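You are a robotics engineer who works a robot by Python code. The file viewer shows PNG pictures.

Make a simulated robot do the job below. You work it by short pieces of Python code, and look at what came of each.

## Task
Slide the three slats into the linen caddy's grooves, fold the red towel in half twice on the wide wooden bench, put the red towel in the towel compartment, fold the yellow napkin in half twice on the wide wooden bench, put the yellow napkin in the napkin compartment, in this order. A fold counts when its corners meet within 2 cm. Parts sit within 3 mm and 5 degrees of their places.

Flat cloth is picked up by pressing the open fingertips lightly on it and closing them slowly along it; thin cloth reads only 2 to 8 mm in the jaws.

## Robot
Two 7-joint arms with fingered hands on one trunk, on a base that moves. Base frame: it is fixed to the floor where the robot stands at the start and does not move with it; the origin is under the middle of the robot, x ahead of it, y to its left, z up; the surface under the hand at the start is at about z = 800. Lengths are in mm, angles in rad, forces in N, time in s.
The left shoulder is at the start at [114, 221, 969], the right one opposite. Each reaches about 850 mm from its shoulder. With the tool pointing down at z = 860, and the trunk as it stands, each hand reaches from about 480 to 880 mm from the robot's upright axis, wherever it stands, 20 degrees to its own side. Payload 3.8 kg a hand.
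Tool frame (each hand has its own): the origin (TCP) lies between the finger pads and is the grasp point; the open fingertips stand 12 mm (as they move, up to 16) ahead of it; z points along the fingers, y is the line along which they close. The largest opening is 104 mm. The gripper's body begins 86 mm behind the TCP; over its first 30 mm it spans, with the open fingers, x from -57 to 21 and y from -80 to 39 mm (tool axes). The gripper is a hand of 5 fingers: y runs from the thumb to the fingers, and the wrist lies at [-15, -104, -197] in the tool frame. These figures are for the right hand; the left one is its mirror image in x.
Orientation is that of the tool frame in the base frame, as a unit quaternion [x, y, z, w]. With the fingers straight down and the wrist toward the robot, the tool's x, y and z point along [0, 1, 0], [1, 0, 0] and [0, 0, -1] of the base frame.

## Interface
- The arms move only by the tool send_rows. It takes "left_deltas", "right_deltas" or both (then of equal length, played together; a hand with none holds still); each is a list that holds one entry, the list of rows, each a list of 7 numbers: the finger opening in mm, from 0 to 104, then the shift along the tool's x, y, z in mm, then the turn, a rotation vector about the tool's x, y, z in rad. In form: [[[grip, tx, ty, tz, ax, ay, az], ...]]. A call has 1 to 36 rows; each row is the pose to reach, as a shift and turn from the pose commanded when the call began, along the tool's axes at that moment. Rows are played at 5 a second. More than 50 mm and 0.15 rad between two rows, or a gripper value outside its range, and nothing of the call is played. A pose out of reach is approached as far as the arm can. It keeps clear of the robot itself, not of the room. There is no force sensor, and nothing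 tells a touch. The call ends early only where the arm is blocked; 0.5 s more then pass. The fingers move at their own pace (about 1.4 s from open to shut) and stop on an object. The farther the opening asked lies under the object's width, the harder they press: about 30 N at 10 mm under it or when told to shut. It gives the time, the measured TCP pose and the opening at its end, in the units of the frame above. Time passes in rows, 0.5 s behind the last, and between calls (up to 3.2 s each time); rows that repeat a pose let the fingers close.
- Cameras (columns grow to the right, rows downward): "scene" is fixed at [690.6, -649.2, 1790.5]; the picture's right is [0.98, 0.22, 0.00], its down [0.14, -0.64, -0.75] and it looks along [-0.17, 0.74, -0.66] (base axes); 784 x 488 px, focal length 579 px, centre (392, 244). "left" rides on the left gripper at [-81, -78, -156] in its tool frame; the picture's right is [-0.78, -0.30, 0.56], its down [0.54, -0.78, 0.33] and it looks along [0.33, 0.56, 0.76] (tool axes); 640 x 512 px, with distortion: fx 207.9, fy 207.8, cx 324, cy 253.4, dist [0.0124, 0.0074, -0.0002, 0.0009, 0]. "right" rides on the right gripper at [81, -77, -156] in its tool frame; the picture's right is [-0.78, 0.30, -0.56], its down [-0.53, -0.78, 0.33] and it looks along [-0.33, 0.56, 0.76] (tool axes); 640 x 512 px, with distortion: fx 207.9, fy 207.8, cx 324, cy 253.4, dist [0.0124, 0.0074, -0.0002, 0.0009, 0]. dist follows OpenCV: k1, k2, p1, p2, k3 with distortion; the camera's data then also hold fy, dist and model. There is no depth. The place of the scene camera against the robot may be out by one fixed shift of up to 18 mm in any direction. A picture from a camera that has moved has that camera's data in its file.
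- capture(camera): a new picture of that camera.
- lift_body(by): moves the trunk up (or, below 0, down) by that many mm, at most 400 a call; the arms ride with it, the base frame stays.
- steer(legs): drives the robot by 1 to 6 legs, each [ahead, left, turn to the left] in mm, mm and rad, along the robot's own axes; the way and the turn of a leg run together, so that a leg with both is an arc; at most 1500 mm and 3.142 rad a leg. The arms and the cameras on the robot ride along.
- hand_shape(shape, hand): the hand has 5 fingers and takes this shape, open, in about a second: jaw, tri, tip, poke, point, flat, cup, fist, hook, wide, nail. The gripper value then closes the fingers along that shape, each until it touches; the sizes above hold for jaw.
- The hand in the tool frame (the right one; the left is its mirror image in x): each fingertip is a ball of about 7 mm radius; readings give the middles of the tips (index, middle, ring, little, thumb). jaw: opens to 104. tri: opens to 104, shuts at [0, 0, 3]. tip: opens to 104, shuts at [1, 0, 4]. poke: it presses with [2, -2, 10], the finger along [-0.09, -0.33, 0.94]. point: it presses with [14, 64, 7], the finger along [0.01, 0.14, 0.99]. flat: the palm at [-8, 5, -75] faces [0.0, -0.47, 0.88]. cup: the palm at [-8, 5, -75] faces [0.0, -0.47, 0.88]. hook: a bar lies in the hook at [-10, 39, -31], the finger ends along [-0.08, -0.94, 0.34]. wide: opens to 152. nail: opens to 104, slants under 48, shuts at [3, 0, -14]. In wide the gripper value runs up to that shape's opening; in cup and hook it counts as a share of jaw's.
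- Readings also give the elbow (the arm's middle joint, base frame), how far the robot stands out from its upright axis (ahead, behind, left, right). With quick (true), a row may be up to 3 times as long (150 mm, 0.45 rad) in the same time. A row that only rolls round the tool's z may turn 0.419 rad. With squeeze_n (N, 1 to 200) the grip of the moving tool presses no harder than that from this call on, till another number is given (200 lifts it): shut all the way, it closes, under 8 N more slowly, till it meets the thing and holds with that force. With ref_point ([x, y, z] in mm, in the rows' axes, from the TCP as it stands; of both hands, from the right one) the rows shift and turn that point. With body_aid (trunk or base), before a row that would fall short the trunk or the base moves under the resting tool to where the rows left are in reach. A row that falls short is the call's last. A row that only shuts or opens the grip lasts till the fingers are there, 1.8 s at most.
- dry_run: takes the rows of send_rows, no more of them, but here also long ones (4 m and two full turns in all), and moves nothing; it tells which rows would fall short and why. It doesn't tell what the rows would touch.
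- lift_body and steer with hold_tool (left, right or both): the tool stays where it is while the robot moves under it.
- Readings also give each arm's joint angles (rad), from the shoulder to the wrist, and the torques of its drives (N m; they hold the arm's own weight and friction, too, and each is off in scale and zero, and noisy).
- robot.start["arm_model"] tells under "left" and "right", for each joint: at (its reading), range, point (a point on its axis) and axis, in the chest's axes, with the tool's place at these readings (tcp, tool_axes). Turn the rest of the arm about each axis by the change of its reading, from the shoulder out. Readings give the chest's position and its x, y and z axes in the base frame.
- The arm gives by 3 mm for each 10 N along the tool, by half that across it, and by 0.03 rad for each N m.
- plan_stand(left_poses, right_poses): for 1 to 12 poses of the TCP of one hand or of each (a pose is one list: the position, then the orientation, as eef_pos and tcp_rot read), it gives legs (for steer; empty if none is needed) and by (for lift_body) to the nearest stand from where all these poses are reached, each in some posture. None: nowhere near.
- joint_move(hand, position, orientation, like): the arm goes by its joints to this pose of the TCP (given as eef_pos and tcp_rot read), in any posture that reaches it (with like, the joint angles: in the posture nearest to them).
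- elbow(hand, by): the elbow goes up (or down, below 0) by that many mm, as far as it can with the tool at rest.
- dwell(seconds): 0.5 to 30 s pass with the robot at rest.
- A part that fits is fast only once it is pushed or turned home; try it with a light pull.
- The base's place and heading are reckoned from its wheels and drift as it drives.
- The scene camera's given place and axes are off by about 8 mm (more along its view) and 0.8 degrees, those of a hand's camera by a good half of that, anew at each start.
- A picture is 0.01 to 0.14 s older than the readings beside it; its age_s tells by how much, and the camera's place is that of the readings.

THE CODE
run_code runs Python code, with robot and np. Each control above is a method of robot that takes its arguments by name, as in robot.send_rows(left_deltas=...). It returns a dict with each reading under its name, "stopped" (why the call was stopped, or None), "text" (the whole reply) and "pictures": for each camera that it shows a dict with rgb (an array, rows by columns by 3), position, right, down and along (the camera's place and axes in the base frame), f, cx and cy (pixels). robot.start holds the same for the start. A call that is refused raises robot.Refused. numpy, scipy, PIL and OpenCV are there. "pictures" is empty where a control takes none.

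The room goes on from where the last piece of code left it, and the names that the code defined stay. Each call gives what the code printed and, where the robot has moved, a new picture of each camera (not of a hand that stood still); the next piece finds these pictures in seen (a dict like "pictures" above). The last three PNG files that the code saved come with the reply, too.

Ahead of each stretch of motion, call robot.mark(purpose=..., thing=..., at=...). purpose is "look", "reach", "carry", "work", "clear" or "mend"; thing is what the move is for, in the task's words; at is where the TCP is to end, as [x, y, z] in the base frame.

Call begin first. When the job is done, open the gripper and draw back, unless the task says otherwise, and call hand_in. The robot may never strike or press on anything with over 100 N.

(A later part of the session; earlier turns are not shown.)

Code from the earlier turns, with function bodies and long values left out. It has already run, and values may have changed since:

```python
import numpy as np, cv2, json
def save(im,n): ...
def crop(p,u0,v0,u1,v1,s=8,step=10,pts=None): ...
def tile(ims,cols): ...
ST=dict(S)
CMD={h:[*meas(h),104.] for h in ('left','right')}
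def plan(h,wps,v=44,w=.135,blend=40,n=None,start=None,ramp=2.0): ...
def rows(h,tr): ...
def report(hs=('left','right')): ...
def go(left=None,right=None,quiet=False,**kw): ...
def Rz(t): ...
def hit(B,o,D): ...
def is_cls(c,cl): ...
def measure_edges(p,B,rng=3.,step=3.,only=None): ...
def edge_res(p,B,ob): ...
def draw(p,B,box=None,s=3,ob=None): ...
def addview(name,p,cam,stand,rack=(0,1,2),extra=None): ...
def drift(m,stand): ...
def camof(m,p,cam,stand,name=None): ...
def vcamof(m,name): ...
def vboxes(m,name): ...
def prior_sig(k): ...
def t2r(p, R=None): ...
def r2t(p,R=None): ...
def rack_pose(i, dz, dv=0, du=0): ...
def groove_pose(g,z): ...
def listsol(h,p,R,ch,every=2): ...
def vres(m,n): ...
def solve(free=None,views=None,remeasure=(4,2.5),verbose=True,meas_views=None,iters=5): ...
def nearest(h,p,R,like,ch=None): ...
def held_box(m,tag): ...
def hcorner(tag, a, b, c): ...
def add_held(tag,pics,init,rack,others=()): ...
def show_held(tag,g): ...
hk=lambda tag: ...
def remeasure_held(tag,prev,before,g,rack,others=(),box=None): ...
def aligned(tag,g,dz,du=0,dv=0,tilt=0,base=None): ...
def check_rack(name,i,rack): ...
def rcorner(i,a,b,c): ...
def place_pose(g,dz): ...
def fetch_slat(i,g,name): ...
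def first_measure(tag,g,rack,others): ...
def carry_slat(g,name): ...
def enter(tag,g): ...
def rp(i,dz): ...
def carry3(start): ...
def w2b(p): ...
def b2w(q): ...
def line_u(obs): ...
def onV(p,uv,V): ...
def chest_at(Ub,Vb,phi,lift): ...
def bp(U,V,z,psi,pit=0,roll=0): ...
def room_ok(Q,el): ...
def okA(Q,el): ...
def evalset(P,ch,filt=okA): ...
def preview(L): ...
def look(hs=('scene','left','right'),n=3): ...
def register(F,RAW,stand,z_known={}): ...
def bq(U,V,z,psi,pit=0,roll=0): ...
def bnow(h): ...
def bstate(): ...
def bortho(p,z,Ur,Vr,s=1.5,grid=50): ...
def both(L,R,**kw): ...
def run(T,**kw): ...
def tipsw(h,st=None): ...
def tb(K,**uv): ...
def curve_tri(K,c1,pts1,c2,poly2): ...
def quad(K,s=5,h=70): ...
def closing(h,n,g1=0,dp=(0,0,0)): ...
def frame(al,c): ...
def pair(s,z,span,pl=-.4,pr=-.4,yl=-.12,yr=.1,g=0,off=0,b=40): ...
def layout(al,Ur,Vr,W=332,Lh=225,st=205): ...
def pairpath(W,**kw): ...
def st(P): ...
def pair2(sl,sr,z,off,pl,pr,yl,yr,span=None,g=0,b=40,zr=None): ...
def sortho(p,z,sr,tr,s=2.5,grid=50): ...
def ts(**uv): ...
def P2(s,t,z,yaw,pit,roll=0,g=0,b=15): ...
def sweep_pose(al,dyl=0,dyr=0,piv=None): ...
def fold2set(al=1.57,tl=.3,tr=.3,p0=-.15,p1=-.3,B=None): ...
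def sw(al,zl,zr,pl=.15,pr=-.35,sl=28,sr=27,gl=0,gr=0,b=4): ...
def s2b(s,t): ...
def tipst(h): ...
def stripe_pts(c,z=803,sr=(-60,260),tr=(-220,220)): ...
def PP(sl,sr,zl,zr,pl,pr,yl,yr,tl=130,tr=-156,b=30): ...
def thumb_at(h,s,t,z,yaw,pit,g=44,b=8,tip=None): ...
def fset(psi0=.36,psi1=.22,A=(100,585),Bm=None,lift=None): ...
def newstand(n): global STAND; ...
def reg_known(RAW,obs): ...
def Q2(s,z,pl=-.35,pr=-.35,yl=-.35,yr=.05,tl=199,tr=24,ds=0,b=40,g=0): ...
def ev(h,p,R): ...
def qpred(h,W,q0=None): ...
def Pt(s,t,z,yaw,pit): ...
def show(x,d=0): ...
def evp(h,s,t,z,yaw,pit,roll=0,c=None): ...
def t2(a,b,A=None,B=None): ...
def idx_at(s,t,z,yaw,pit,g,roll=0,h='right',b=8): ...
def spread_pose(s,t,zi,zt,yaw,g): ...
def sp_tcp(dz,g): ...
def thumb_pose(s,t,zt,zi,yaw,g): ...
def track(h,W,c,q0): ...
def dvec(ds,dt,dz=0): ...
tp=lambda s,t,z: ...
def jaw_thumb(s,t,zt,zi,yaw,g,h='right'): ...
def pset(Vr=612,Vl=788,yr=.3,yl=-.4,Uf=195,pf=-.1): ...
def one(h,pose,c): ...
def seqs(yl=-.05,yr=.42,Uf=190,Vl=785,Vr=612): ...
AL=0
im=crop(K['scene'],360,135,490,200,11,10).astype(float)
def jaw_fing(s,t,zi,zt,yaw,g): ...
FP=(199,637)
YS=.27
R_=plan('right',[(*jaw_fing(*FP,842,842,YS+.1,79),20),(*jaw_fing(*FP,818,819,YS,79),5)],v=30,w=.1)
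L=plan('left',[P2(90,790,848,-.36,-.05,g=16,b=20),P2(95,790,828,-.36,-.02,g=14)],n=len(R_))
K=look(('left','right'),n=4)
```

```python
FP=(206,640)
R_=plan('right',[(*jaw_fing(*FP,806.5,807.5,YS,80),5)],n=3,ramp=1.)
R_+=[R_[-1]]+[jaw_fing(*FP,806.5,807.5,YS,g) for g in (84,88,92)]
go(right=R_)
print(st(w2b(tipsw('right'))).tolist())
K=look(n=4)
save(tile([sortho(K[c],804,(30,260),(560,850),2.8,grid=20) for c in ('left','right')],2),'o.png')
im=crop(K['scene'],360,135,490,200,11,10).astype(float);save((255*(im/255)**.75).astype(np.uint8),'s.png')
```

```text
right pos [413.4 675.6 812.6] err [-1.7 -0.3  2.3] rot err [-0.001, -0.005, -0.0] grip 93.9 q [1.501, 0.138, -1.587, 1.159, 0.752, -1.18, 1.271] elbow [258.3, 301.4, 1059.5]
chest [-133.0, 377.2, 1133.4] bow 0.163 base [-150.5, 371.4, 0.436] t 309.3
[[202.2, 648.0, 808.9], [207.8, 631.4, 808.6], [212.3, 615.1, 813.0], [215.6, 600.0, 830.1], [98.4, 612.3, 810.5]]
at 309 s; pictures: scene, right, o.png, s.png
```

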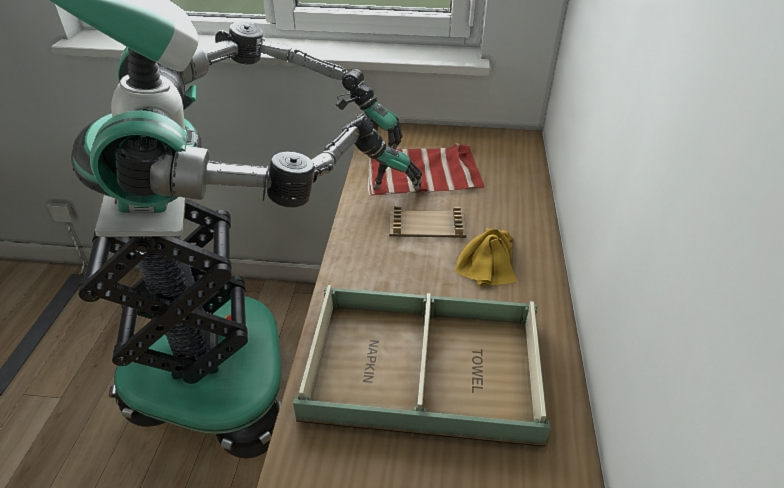

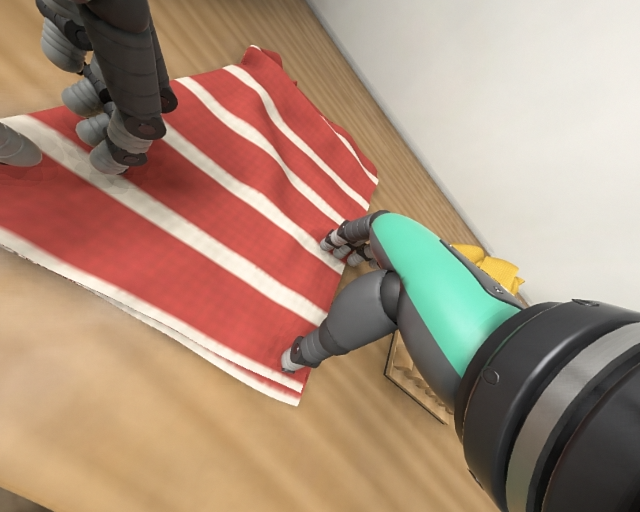

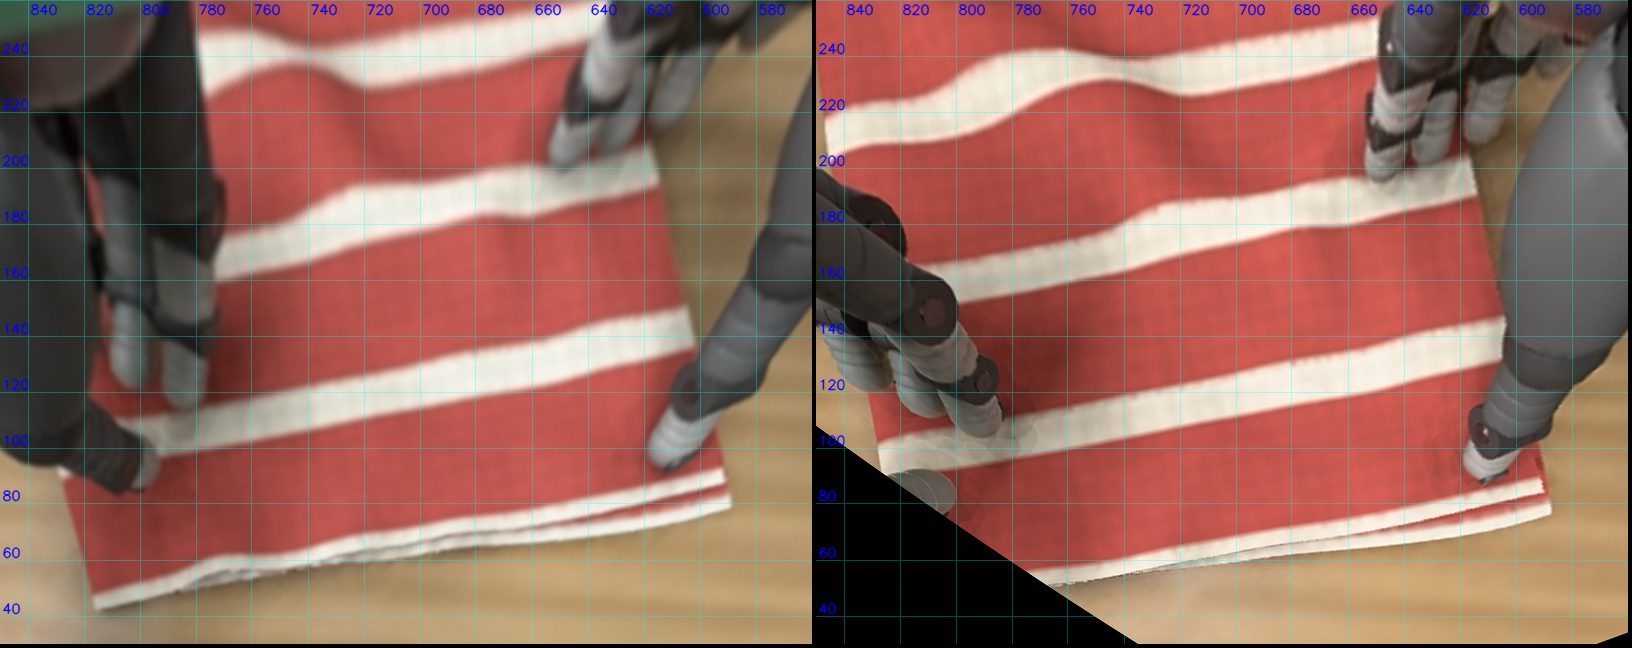

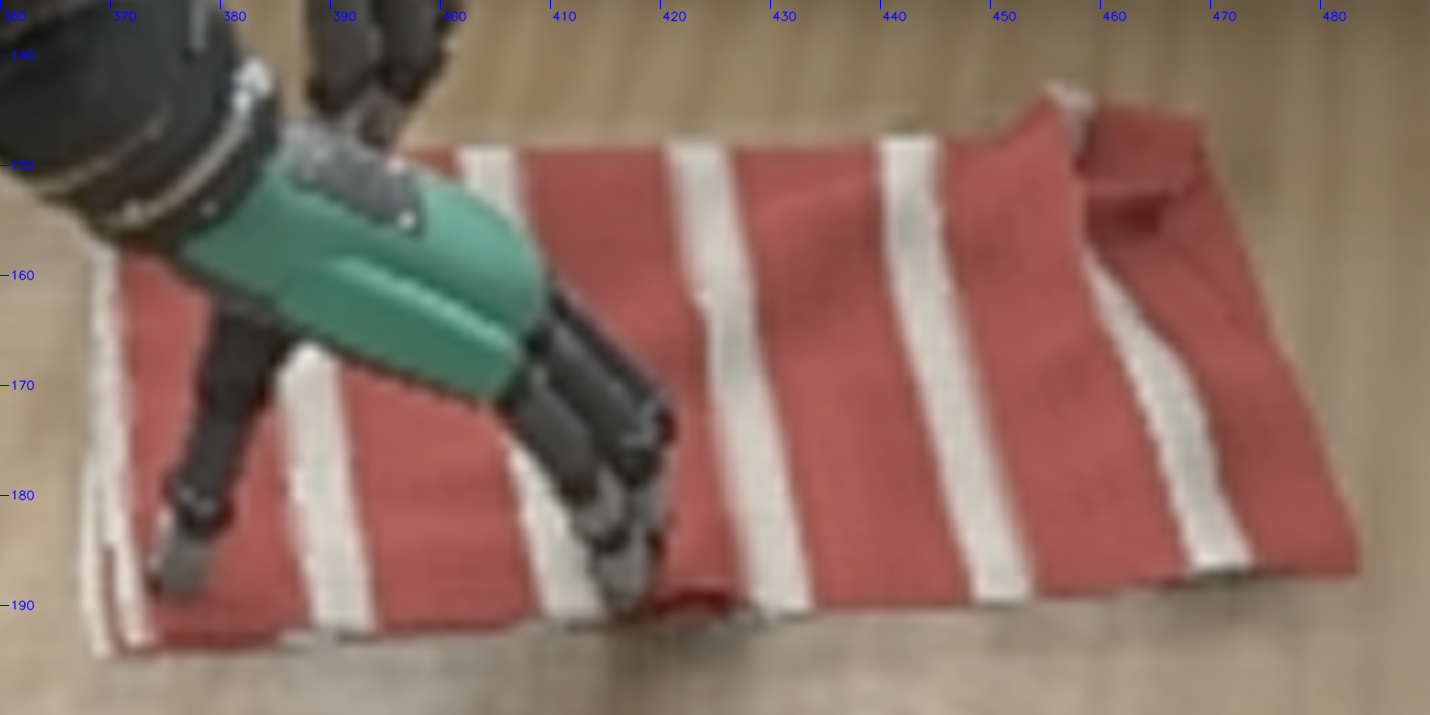

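```python
def rigid(pose,a0,a1,rot,f=1.,dz=0,g=None):
    p,R=r2t(pose[0],pose[1]);P=w2b(p);a0=np.array(a0,float);a=a0+(np.array(a1)-a0)*f
    xy=a+Rz(rot*f)[:2,:2]@(P[:2]-a0)
    return (*t2r(b2w([*xy,P[2]+dz]),Rz(rot*f)@R),pose[2] if g is None else g)
GL=P2(95,790,811,-.36,-.015,g=14)
L=plan('left',[GL],n=3,ramp=1.);R_=[tuple(CMD['right'])]*3
fs=np.cumsum([.35,.8,1,1,1,1,1,1,.8,.35]);fs/=fs[-1]
a0,a1,rot=(76,588),(-32,582),-.15
L+=[rigid(GL,a0,a1,rot,f) for f in fs];R_+=[rigid(CMD['right'],a0,a1,rot,f,dz=.7,g=96) for f in fs]
robot.mark(purpose='work',thing='red towel',at=[float(x) for x in R_[-1][0]])
print(st(w2b(r2t(L[-1][0]))),st(w2b(r2t(R_[-1][0]))))
# lift off and tilt toward the edge
L+=plan('left',[(*rigid(GL,a0,a1,rot,1,dz=14,g=20),5),P2(0,785,848,-.25,-.3,g=50)],start=L[-1],n=5,ramp=1.3)
R_+=plan('right',[(*rigid(CMD['right'],a0,a1,rot,1,dz=15,g=100),5),P2(10,615,856,.35,-.28,g=96)],start=R_[-1],n=5,ramp=1.3)
print(len(L),[int(np.linalg.norm(a[0]+a[1]@[-81,-77,-156]-b[0]-b[1]@[81,-77,-156])) for a,b in zip(L,R_)])
for x in qpred('left',L)[2::3]:print(x)
for x in qpred('right',R_)[2::3]:print(x)
```

```text
[ 17.  778.9 811. ] [ 51.4 609.6 811. ]
18 [88, 87, 87, 87, 87, 87, 87, 87, 87, 87, 87, 87, 87, 87, 83, 82, 84, 86]
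(array([ 1.6 ,  0.83, -1.72,  1.31,  1.74, -0.66, -0.32]), array([-317.,  863., 1093.]))
(array([ 1.63,  0.89, -1.77,  1.4 ,  1.77, -0.65, -0.35]), array([-333.,  871., 1100.]))
(array([ 1.68,  0.97, -1.84,  1.52,  1.81, -0.62, -0.4 ]), array([-354.,  881., 1109.]))
(array([ 1.73,  1.04, -1.92,  1.61,  1.85, -0.6 , -0.45]), array([-374.,  888., 1117.]))
(array([ 1.89,  1.13, -2.07,  1.74,  1.82, -0.47, -0.35]), array([-399.,  894., 1136.]))
(array([ 2.06,  1.26, -2.31,  1.93,  1.29, -0.2 ,  0.25]), array([-442.,  899., 1144.]))
(array([ 1.49,  0.13, -1.57,  1.14,  0.75, -1.18,  1.26]), array([ -39.,  274., 1056.]))
(array([ 1.52,  0.16, -1.63,  1.27,  0.75, -1.24,  1.39]), array([ -35.,  266., 1063.]))
(array([ 1.56,  0.18, -1.71,  1.42,  0.77, -1.33,  1.57]), array([ -32.,  261., 1074.]))
(array([ 1.61,  0.18, -1.77,  1.53,  0.79, -1.4 ,  1.72]), array([ -30.,  263., 1085.]))
(array([ 1.68,  0.2 , -1.81,  1.67,  0.75, -1.42,  1.79]), array([ -27.,  258., 1104.]))
(array([ 1.77,  0.2 , -1.92,  1.87,  0.57, -1.44,  1.89]), array([ -25.,  256., 1127.]))
at 309 s; pictures: none, as the robot has not moved
```

```python
run(dict(left=L,right=R_));print(w2b(r2t(np.array(ST['left_elbow']))))
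K=look(n=6)
save(tile([sortho(K[c],803,(-60,360),(540,860),1.9,grid=20) for c in ('scene','left','right')],3),'o.png')
im=crop(K['scene'],320,135,470,205,10,10).astype(float);save((255*(im/255)**.75).astype(np.uint8),'s.png')
```

```text
left pos [245.3 816.6 847.8] err [-0.5 -0.3 -0.2] rot err [-0.003, 0.001, 0.001] grip 48.8 q [1.62, 1.321, -1.805, 1.923, 1.304, -0.318, 0.14] elbow [-218.8, 883.0, 1108.3]
right pos [270.1 648.9 856. ] err [-2.6  0.1  0. ] rot err [0.006, -0.005, -0.004] grip 95.0 q [1.545, 0.255, -1.733, 1.878, 0.403, -1.545, 1.73] elbow [270.3, 271.8, 1070.7]
chest [-134.1, 377.1, 1134.6] bow 0.162 base [-150.4, 371.4, 0.436] t 313.5
[-455.72  897.09 1108.3 ]
at 313 s; pictures: scene, right, left, o.png, s.png
```

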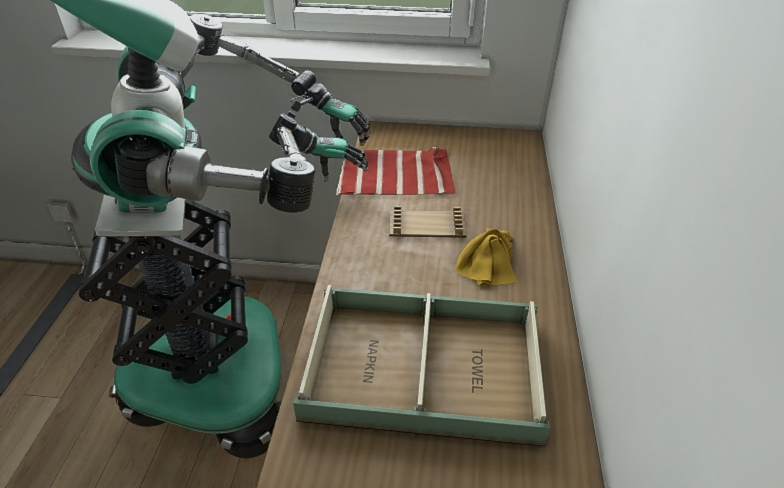

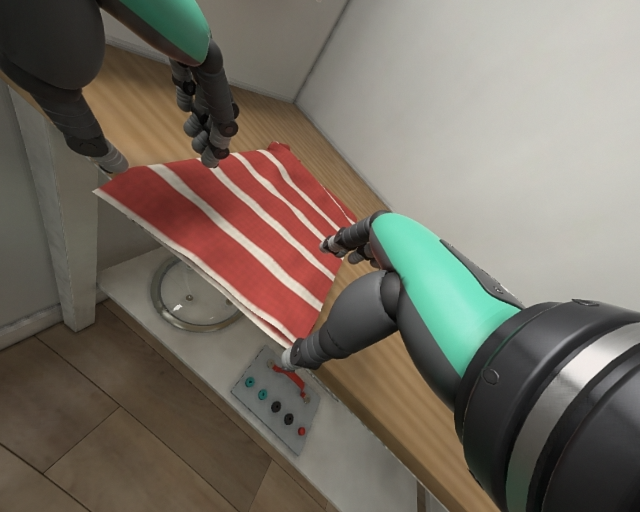

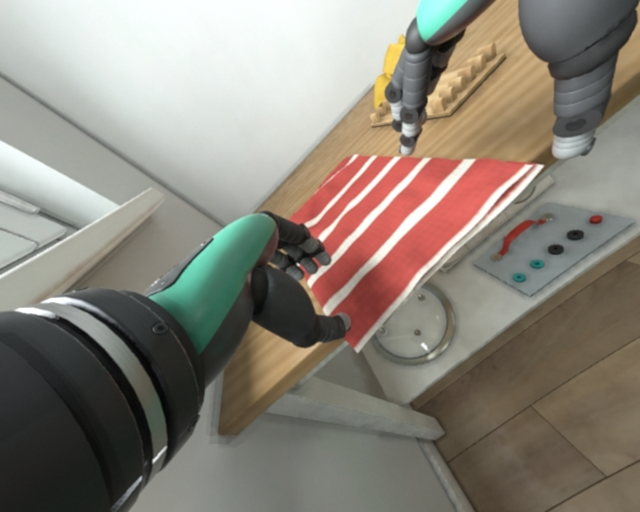

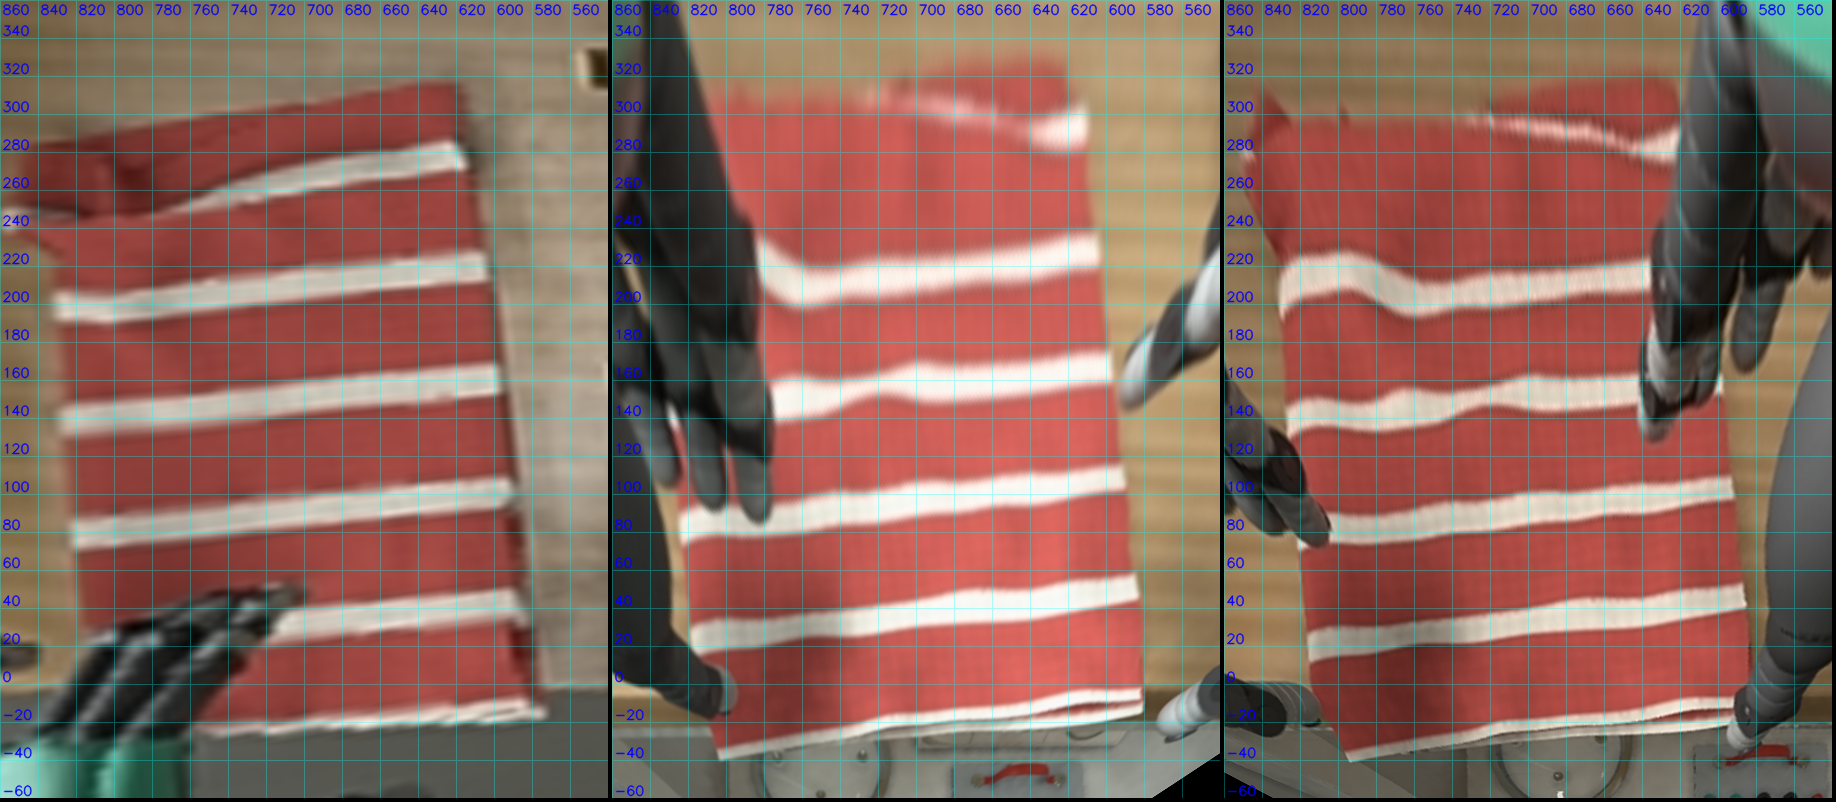

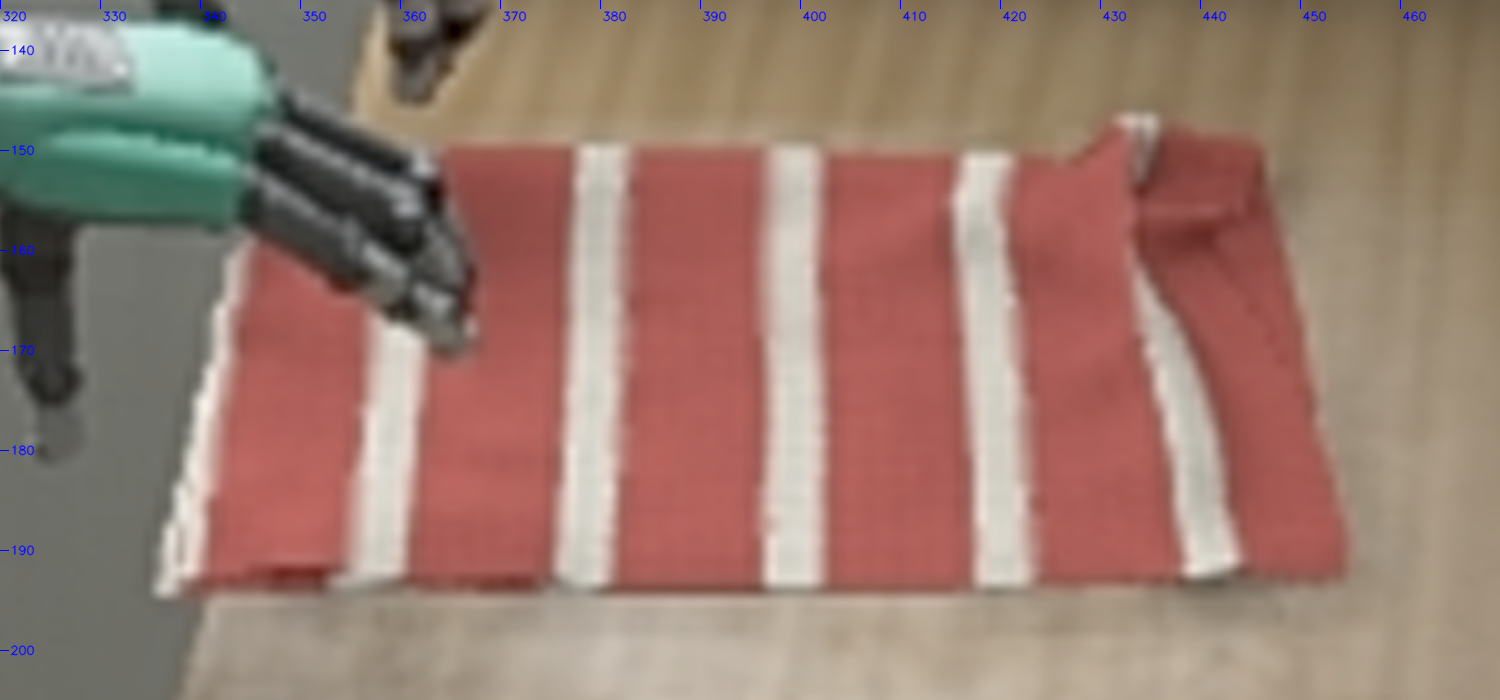

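```python
def TH(U,V,z,yaw,pit,g,b=6):
    p,R=bq(U,V,z,yaw,pit);return (p-R@np.array([0,-g/2-7.4,2.8]),R,g,b)
Rw=[TH(-37,600,800,.38,-.44,96,12),TH(-36,600,765,.38,-.55,96,4)]
R_=plan('right',Rw,v=22,w=.08,ramp=1.3)
R_+=plan('right',[TH(-36,600,751.5,.38,-.55,96)],n=2,ramp=.01,start=R_[-1]);R_+=[R_[-1]]
R_+=plan('right',[TH(-53,597,751.5,.38,-.55,96)],n=3,ramp=1.,start=R_[-1])
R_+=plan('right',[TH(-48,599,766,.38,-.55,96,8),TH(-18,604,776,.38,-.55,88)],n=4,ramp=1.,start=R_[-1])
L=plan('left',[TH(-58,779,822,-.15,-.42,70,15),TH(-58,777,772,-.1,-.55,88,15),TH(-21,775,774,-.1,-.55,88)],n=len(R_))
print(len(L),[int(np.linalg.norm(a[0]+a[1]@[-81,-77,-156]-b[0]-b[1]@[81,-77,-156])) for a,b in zip(L,R_)])
for x in qpred('left',L)[2::3]:print(x)
for x in qpred('right',R_)[2::3]:print(x)
print(robot.dry_run(left_deltas=[rows('left',L)],right_deltas=[rows('right',R_)])['text'])
```

```text
15 [85, 87, 92, 104, 106, 103, 100, 91, 83, 78, 76, 74, 71, 67, 65]
(array([ 1.52,  1.36, -1.74,  1.98,  1.03, -0.27,  0.39]), array([-469.,  899., 1105.]))
(array([ 1.41,  1.41, -1.7 ,  2.06,  0.44, -0.24,  0.96]), array([-484.,  898., 1101.]))
(array([ 0.9 ,  1.38, -1.26,  2.03, -0.14, -0.23,  1.43]), array([-491.,  893., 1072.]))
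(array([ 0.81,  1.29, -1.19,  1.95, -0.4 , -0.25,  1.64]), array([-478.,  889., 1049.]))
(array([ 0.93,  1.24, -1.3 ,  1.9 , -0.34, -0.25,  1.6 ]), array([-459.,  889., 1046.]))
(array([ 1.49,  0.23, -1.87,  1.86,  0.14, -1.53,  1.84]), array([ -35.,  245., 1049.]))
(array([ 1.4 ,  0.2 , -1.95,  1.79, -0.04, -1.55,  1.93]), array([ -45.,  251., 1024.]))
(array([ 1.4 ,  0.19, -1.97,  1.78, -0.05, -1.56,  1.94]), array([ -46.,  253., 1021.]))
(array([ 1.42,  0.17, -1.98,  1.82, -0.03, -1.59,  1.96]), array([ -45.,  257., 1028.]))
(array([ 1.42,  0.22, -1.91,  1.79, -0.03, -1.52,  1.88]), array([ -42.,  244., 1029.]))
every row is in reach
left fingertips at the last pose, as now bent (base frame): [[298.0, 798.0, 817.0], [298.0, 816.0, 817.0], [296.0, 832.0, 821.0], [292.0, 847.0, 832.0], [242.0, 804.0, 784.0]]
right fingertips at the last pose, as now bent (base frame): [[320.0, 681.0, 829.0], [331.0, 667.0, 832.0], [337.0, 652.0, 836.0], [335.0, 634.0, 851.0], [241.0, 633.0, 775.0]]
at 313 s; pictures: scene
```

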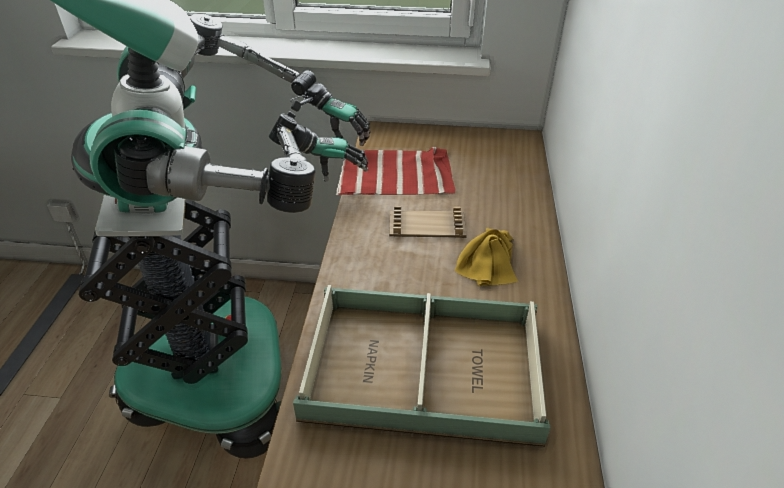

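```python
YR,YL=.44,-.24
R_=plan('right',[TH(-37,596,800,YR,-.44,96,12),TH(-36,596,765,YR,-.55,96,4)],v=22,w=.08,ramp=1.3)
R_+=plan('right',[TH(-36,596,751.5,YR,-.55,96)],n=2,ramp=.01,start=R_[-1]);R_+=[R_[-1]]
R_+=plan('right',[TH(-53,593,751.5,YR,-.55,96)],n=3,ramp=1.,start=R_[-1])
R_+=plan('right',[TH(-48,595,766,YR,-.55,96,8),TH(-18,601,776,YR,-.55,88)],n=4,ramp=1.,start=R_[-1])
L=plan('left',[TH(-58,786,822,-.25,-.42,70,15),TH(-58,786,772,YL,-.55,88,15),TH(-22,780,775,YL,-.55,88)],n=len(R_))
d=[int(np.linalg.norm(a[0]+a[1]@[-81,-77,-156]-b[0]-b[1]@[81,-77,-156])) for a,b in zip(L,R_)];print(len(L),d)
assert min(d)>=79
run(dict(left=L,right=R_));print(w2b(r2t(np.array(ST['left_elbow']))))
for h in ('left','right'):print(h,st(w2b(tipsw(h))).tolist())
K=look(n=4)
save(tile([sortho(K[c],803,(-60,360),(540,860),1.9,grid=20) for c in ('scene','left','right')],3),'o.png')
quad(K)
```

```text
15 [88, 96, 106, 120, 124, 123, 121, 116, 113, 110, 109, 107, 102, 98, 96]
left pos [265.9 802.8 804.1] err [-0.5 -1.1 -0.2] rot err [-0.001, 0.0, 0.004] grip 88.0 q [0.817, 1.232, -1.133, 1.845, 0.325, -0.056, 0.864] elbow [-227.1, 872.0, 1040.3]
right pos [280.3 652.1 806.6] err [-2.3 -1.7  1.3] rot err [0.0, 0.001, -0.003] grip 89.6 q [1.473, 0.244, -1.957, 1.834, -0.019, -1.477, 1.909] elbow [262.6, 269.2, 1044.0]
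chest [-134.5, 377.1, 1133.6] bow 0.163 base [-150.5, 371.4, 0.436] t 317.0
[-465.08  886.97 1040.3 ]
left [[61.4, 752.6, 826.8], [66.0, 769.9, 827.2], [68.6, 785.9, 831.4], [63.1, 802.6, 844.3], [-23.3, 779.1, 773.7]]
right [[57.1, 642.9, 828.4], [62.3, 626.7, 830.0], [69.5, 611.6, 833.4], [67.0, 593.3, 846.5], [-20.1, 599.6, 777.6]]
at 317 s; pictures: scene, right, left, o.png, t.png
```

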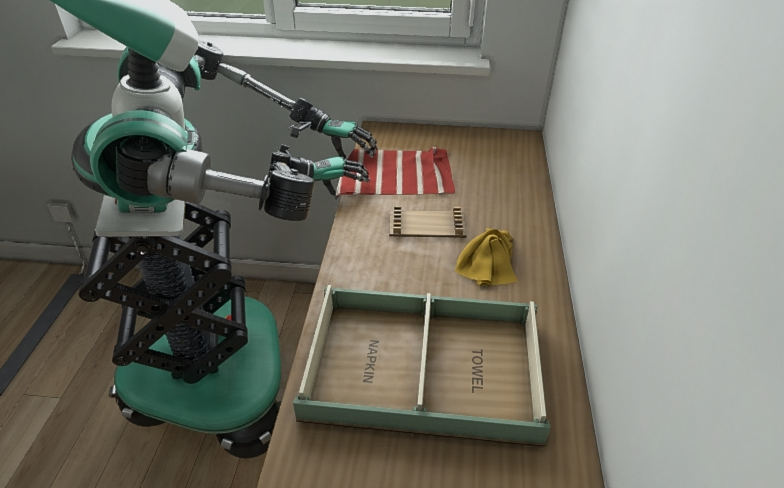

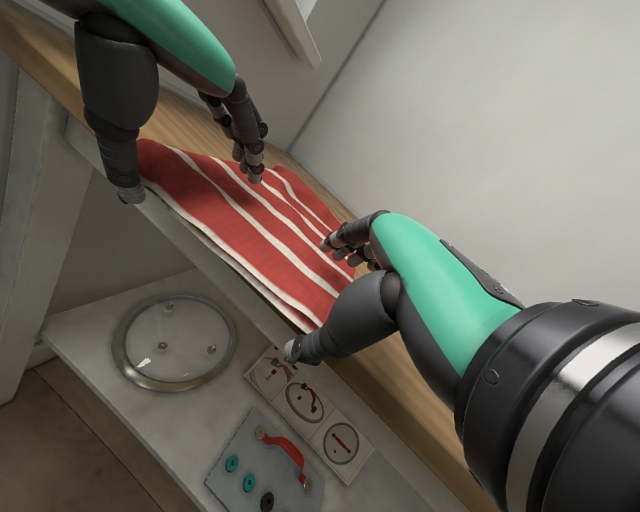

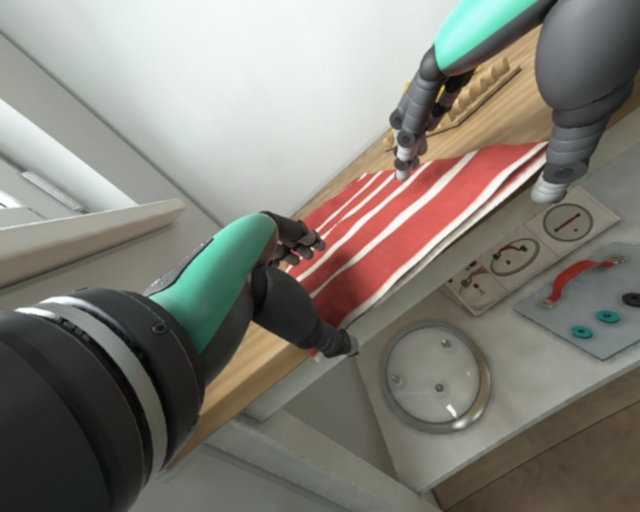

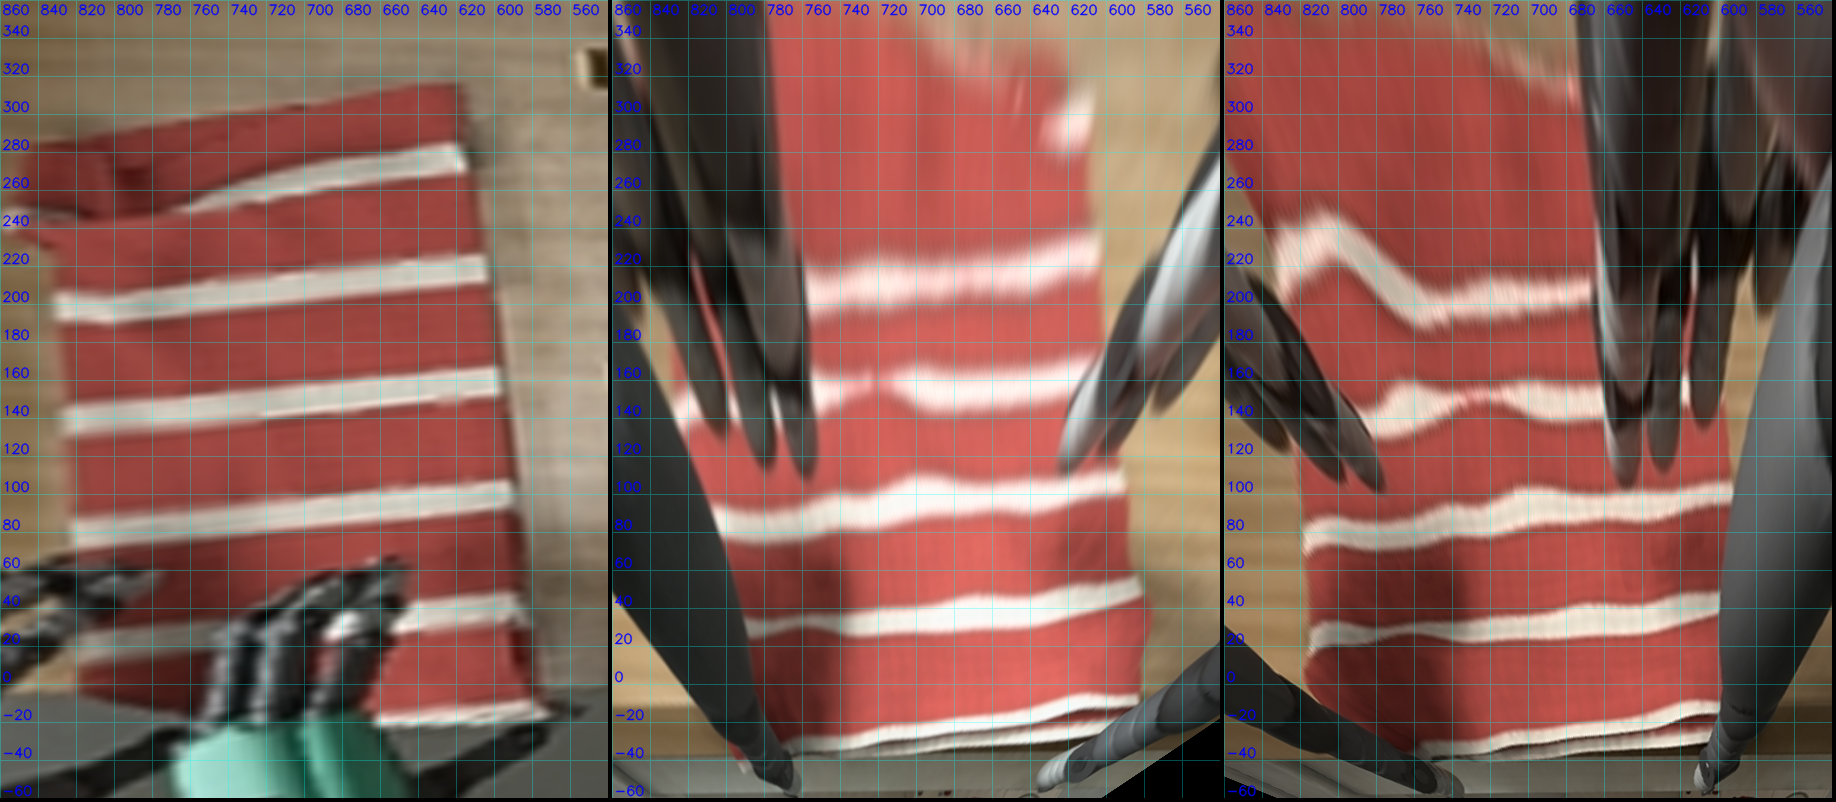

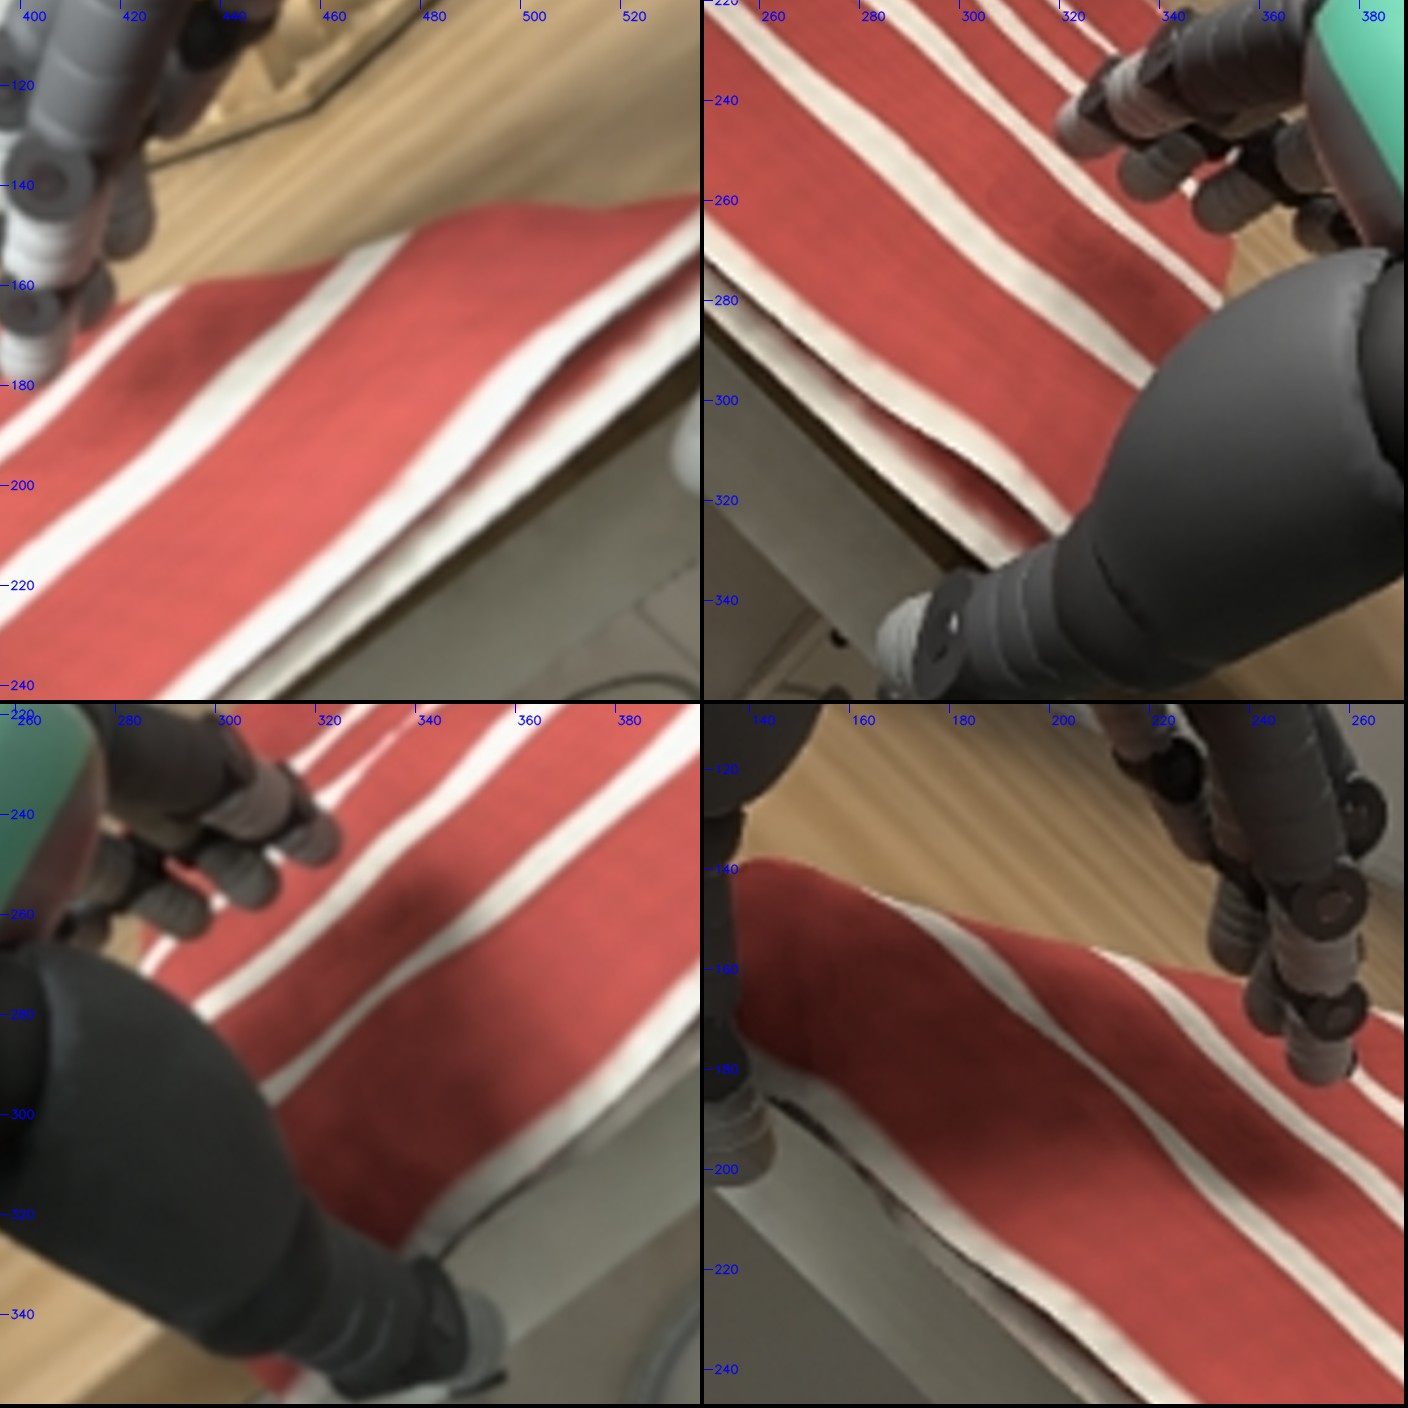

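```python
import inspect, linecache
K=look(n=4)
report()
for h in ('left','right'):
    print(h,w2b(tipsw(h)).round(1).tolist())
from PIL import Image
save(np.hstack([K['left']['rgb'],K['right']['rgb']]),'a.png')
save(crop(K['scene'],60,60,560,360,3,50),'b.png')
quad(K)
```

```text
left pos [265.9 802.8 804.1] err [-0.5 -1.1 -0.2] rot err [-0.001, 0.0, 0.004] grip 88.0 q [0.817, 1.232, -1.133, 1.845, 0.325, -0.056, 0.864] elbow [-227.1, 872.0, 1040.3]
right pos [280.3 652.1 806.6] err [-2.3 -1.7  1.3] rot err [0.0, 0.001, -0.003] grip 89.6 q [1.473, 0.244, -1.957, 1.834, -0.019, -1.477, 1.909] elbow [262.6, 269.2, 1044.0]
chest [-134.5, 377.1, 1133.6] bow 0.163 base [-150.5, 371.4, 0.436] t 317.0
left [[61.4, 752.6, 826.8], [66.0, 769.9, 827.2], [68.6, 785.9, 831.4], [63.1, 802.6, 844.3], [-23.3, 779.1, 773.7]]
right [[57.1, 642.9, 828.4], [62.3, 626.7, 830.0], [69.5, 611.6, 833.4], [67.0, 593.3, 846.5], [-20.1, 599.6, 777.6]]
at 317 s; pictures: a.png, b.png, t.png
```

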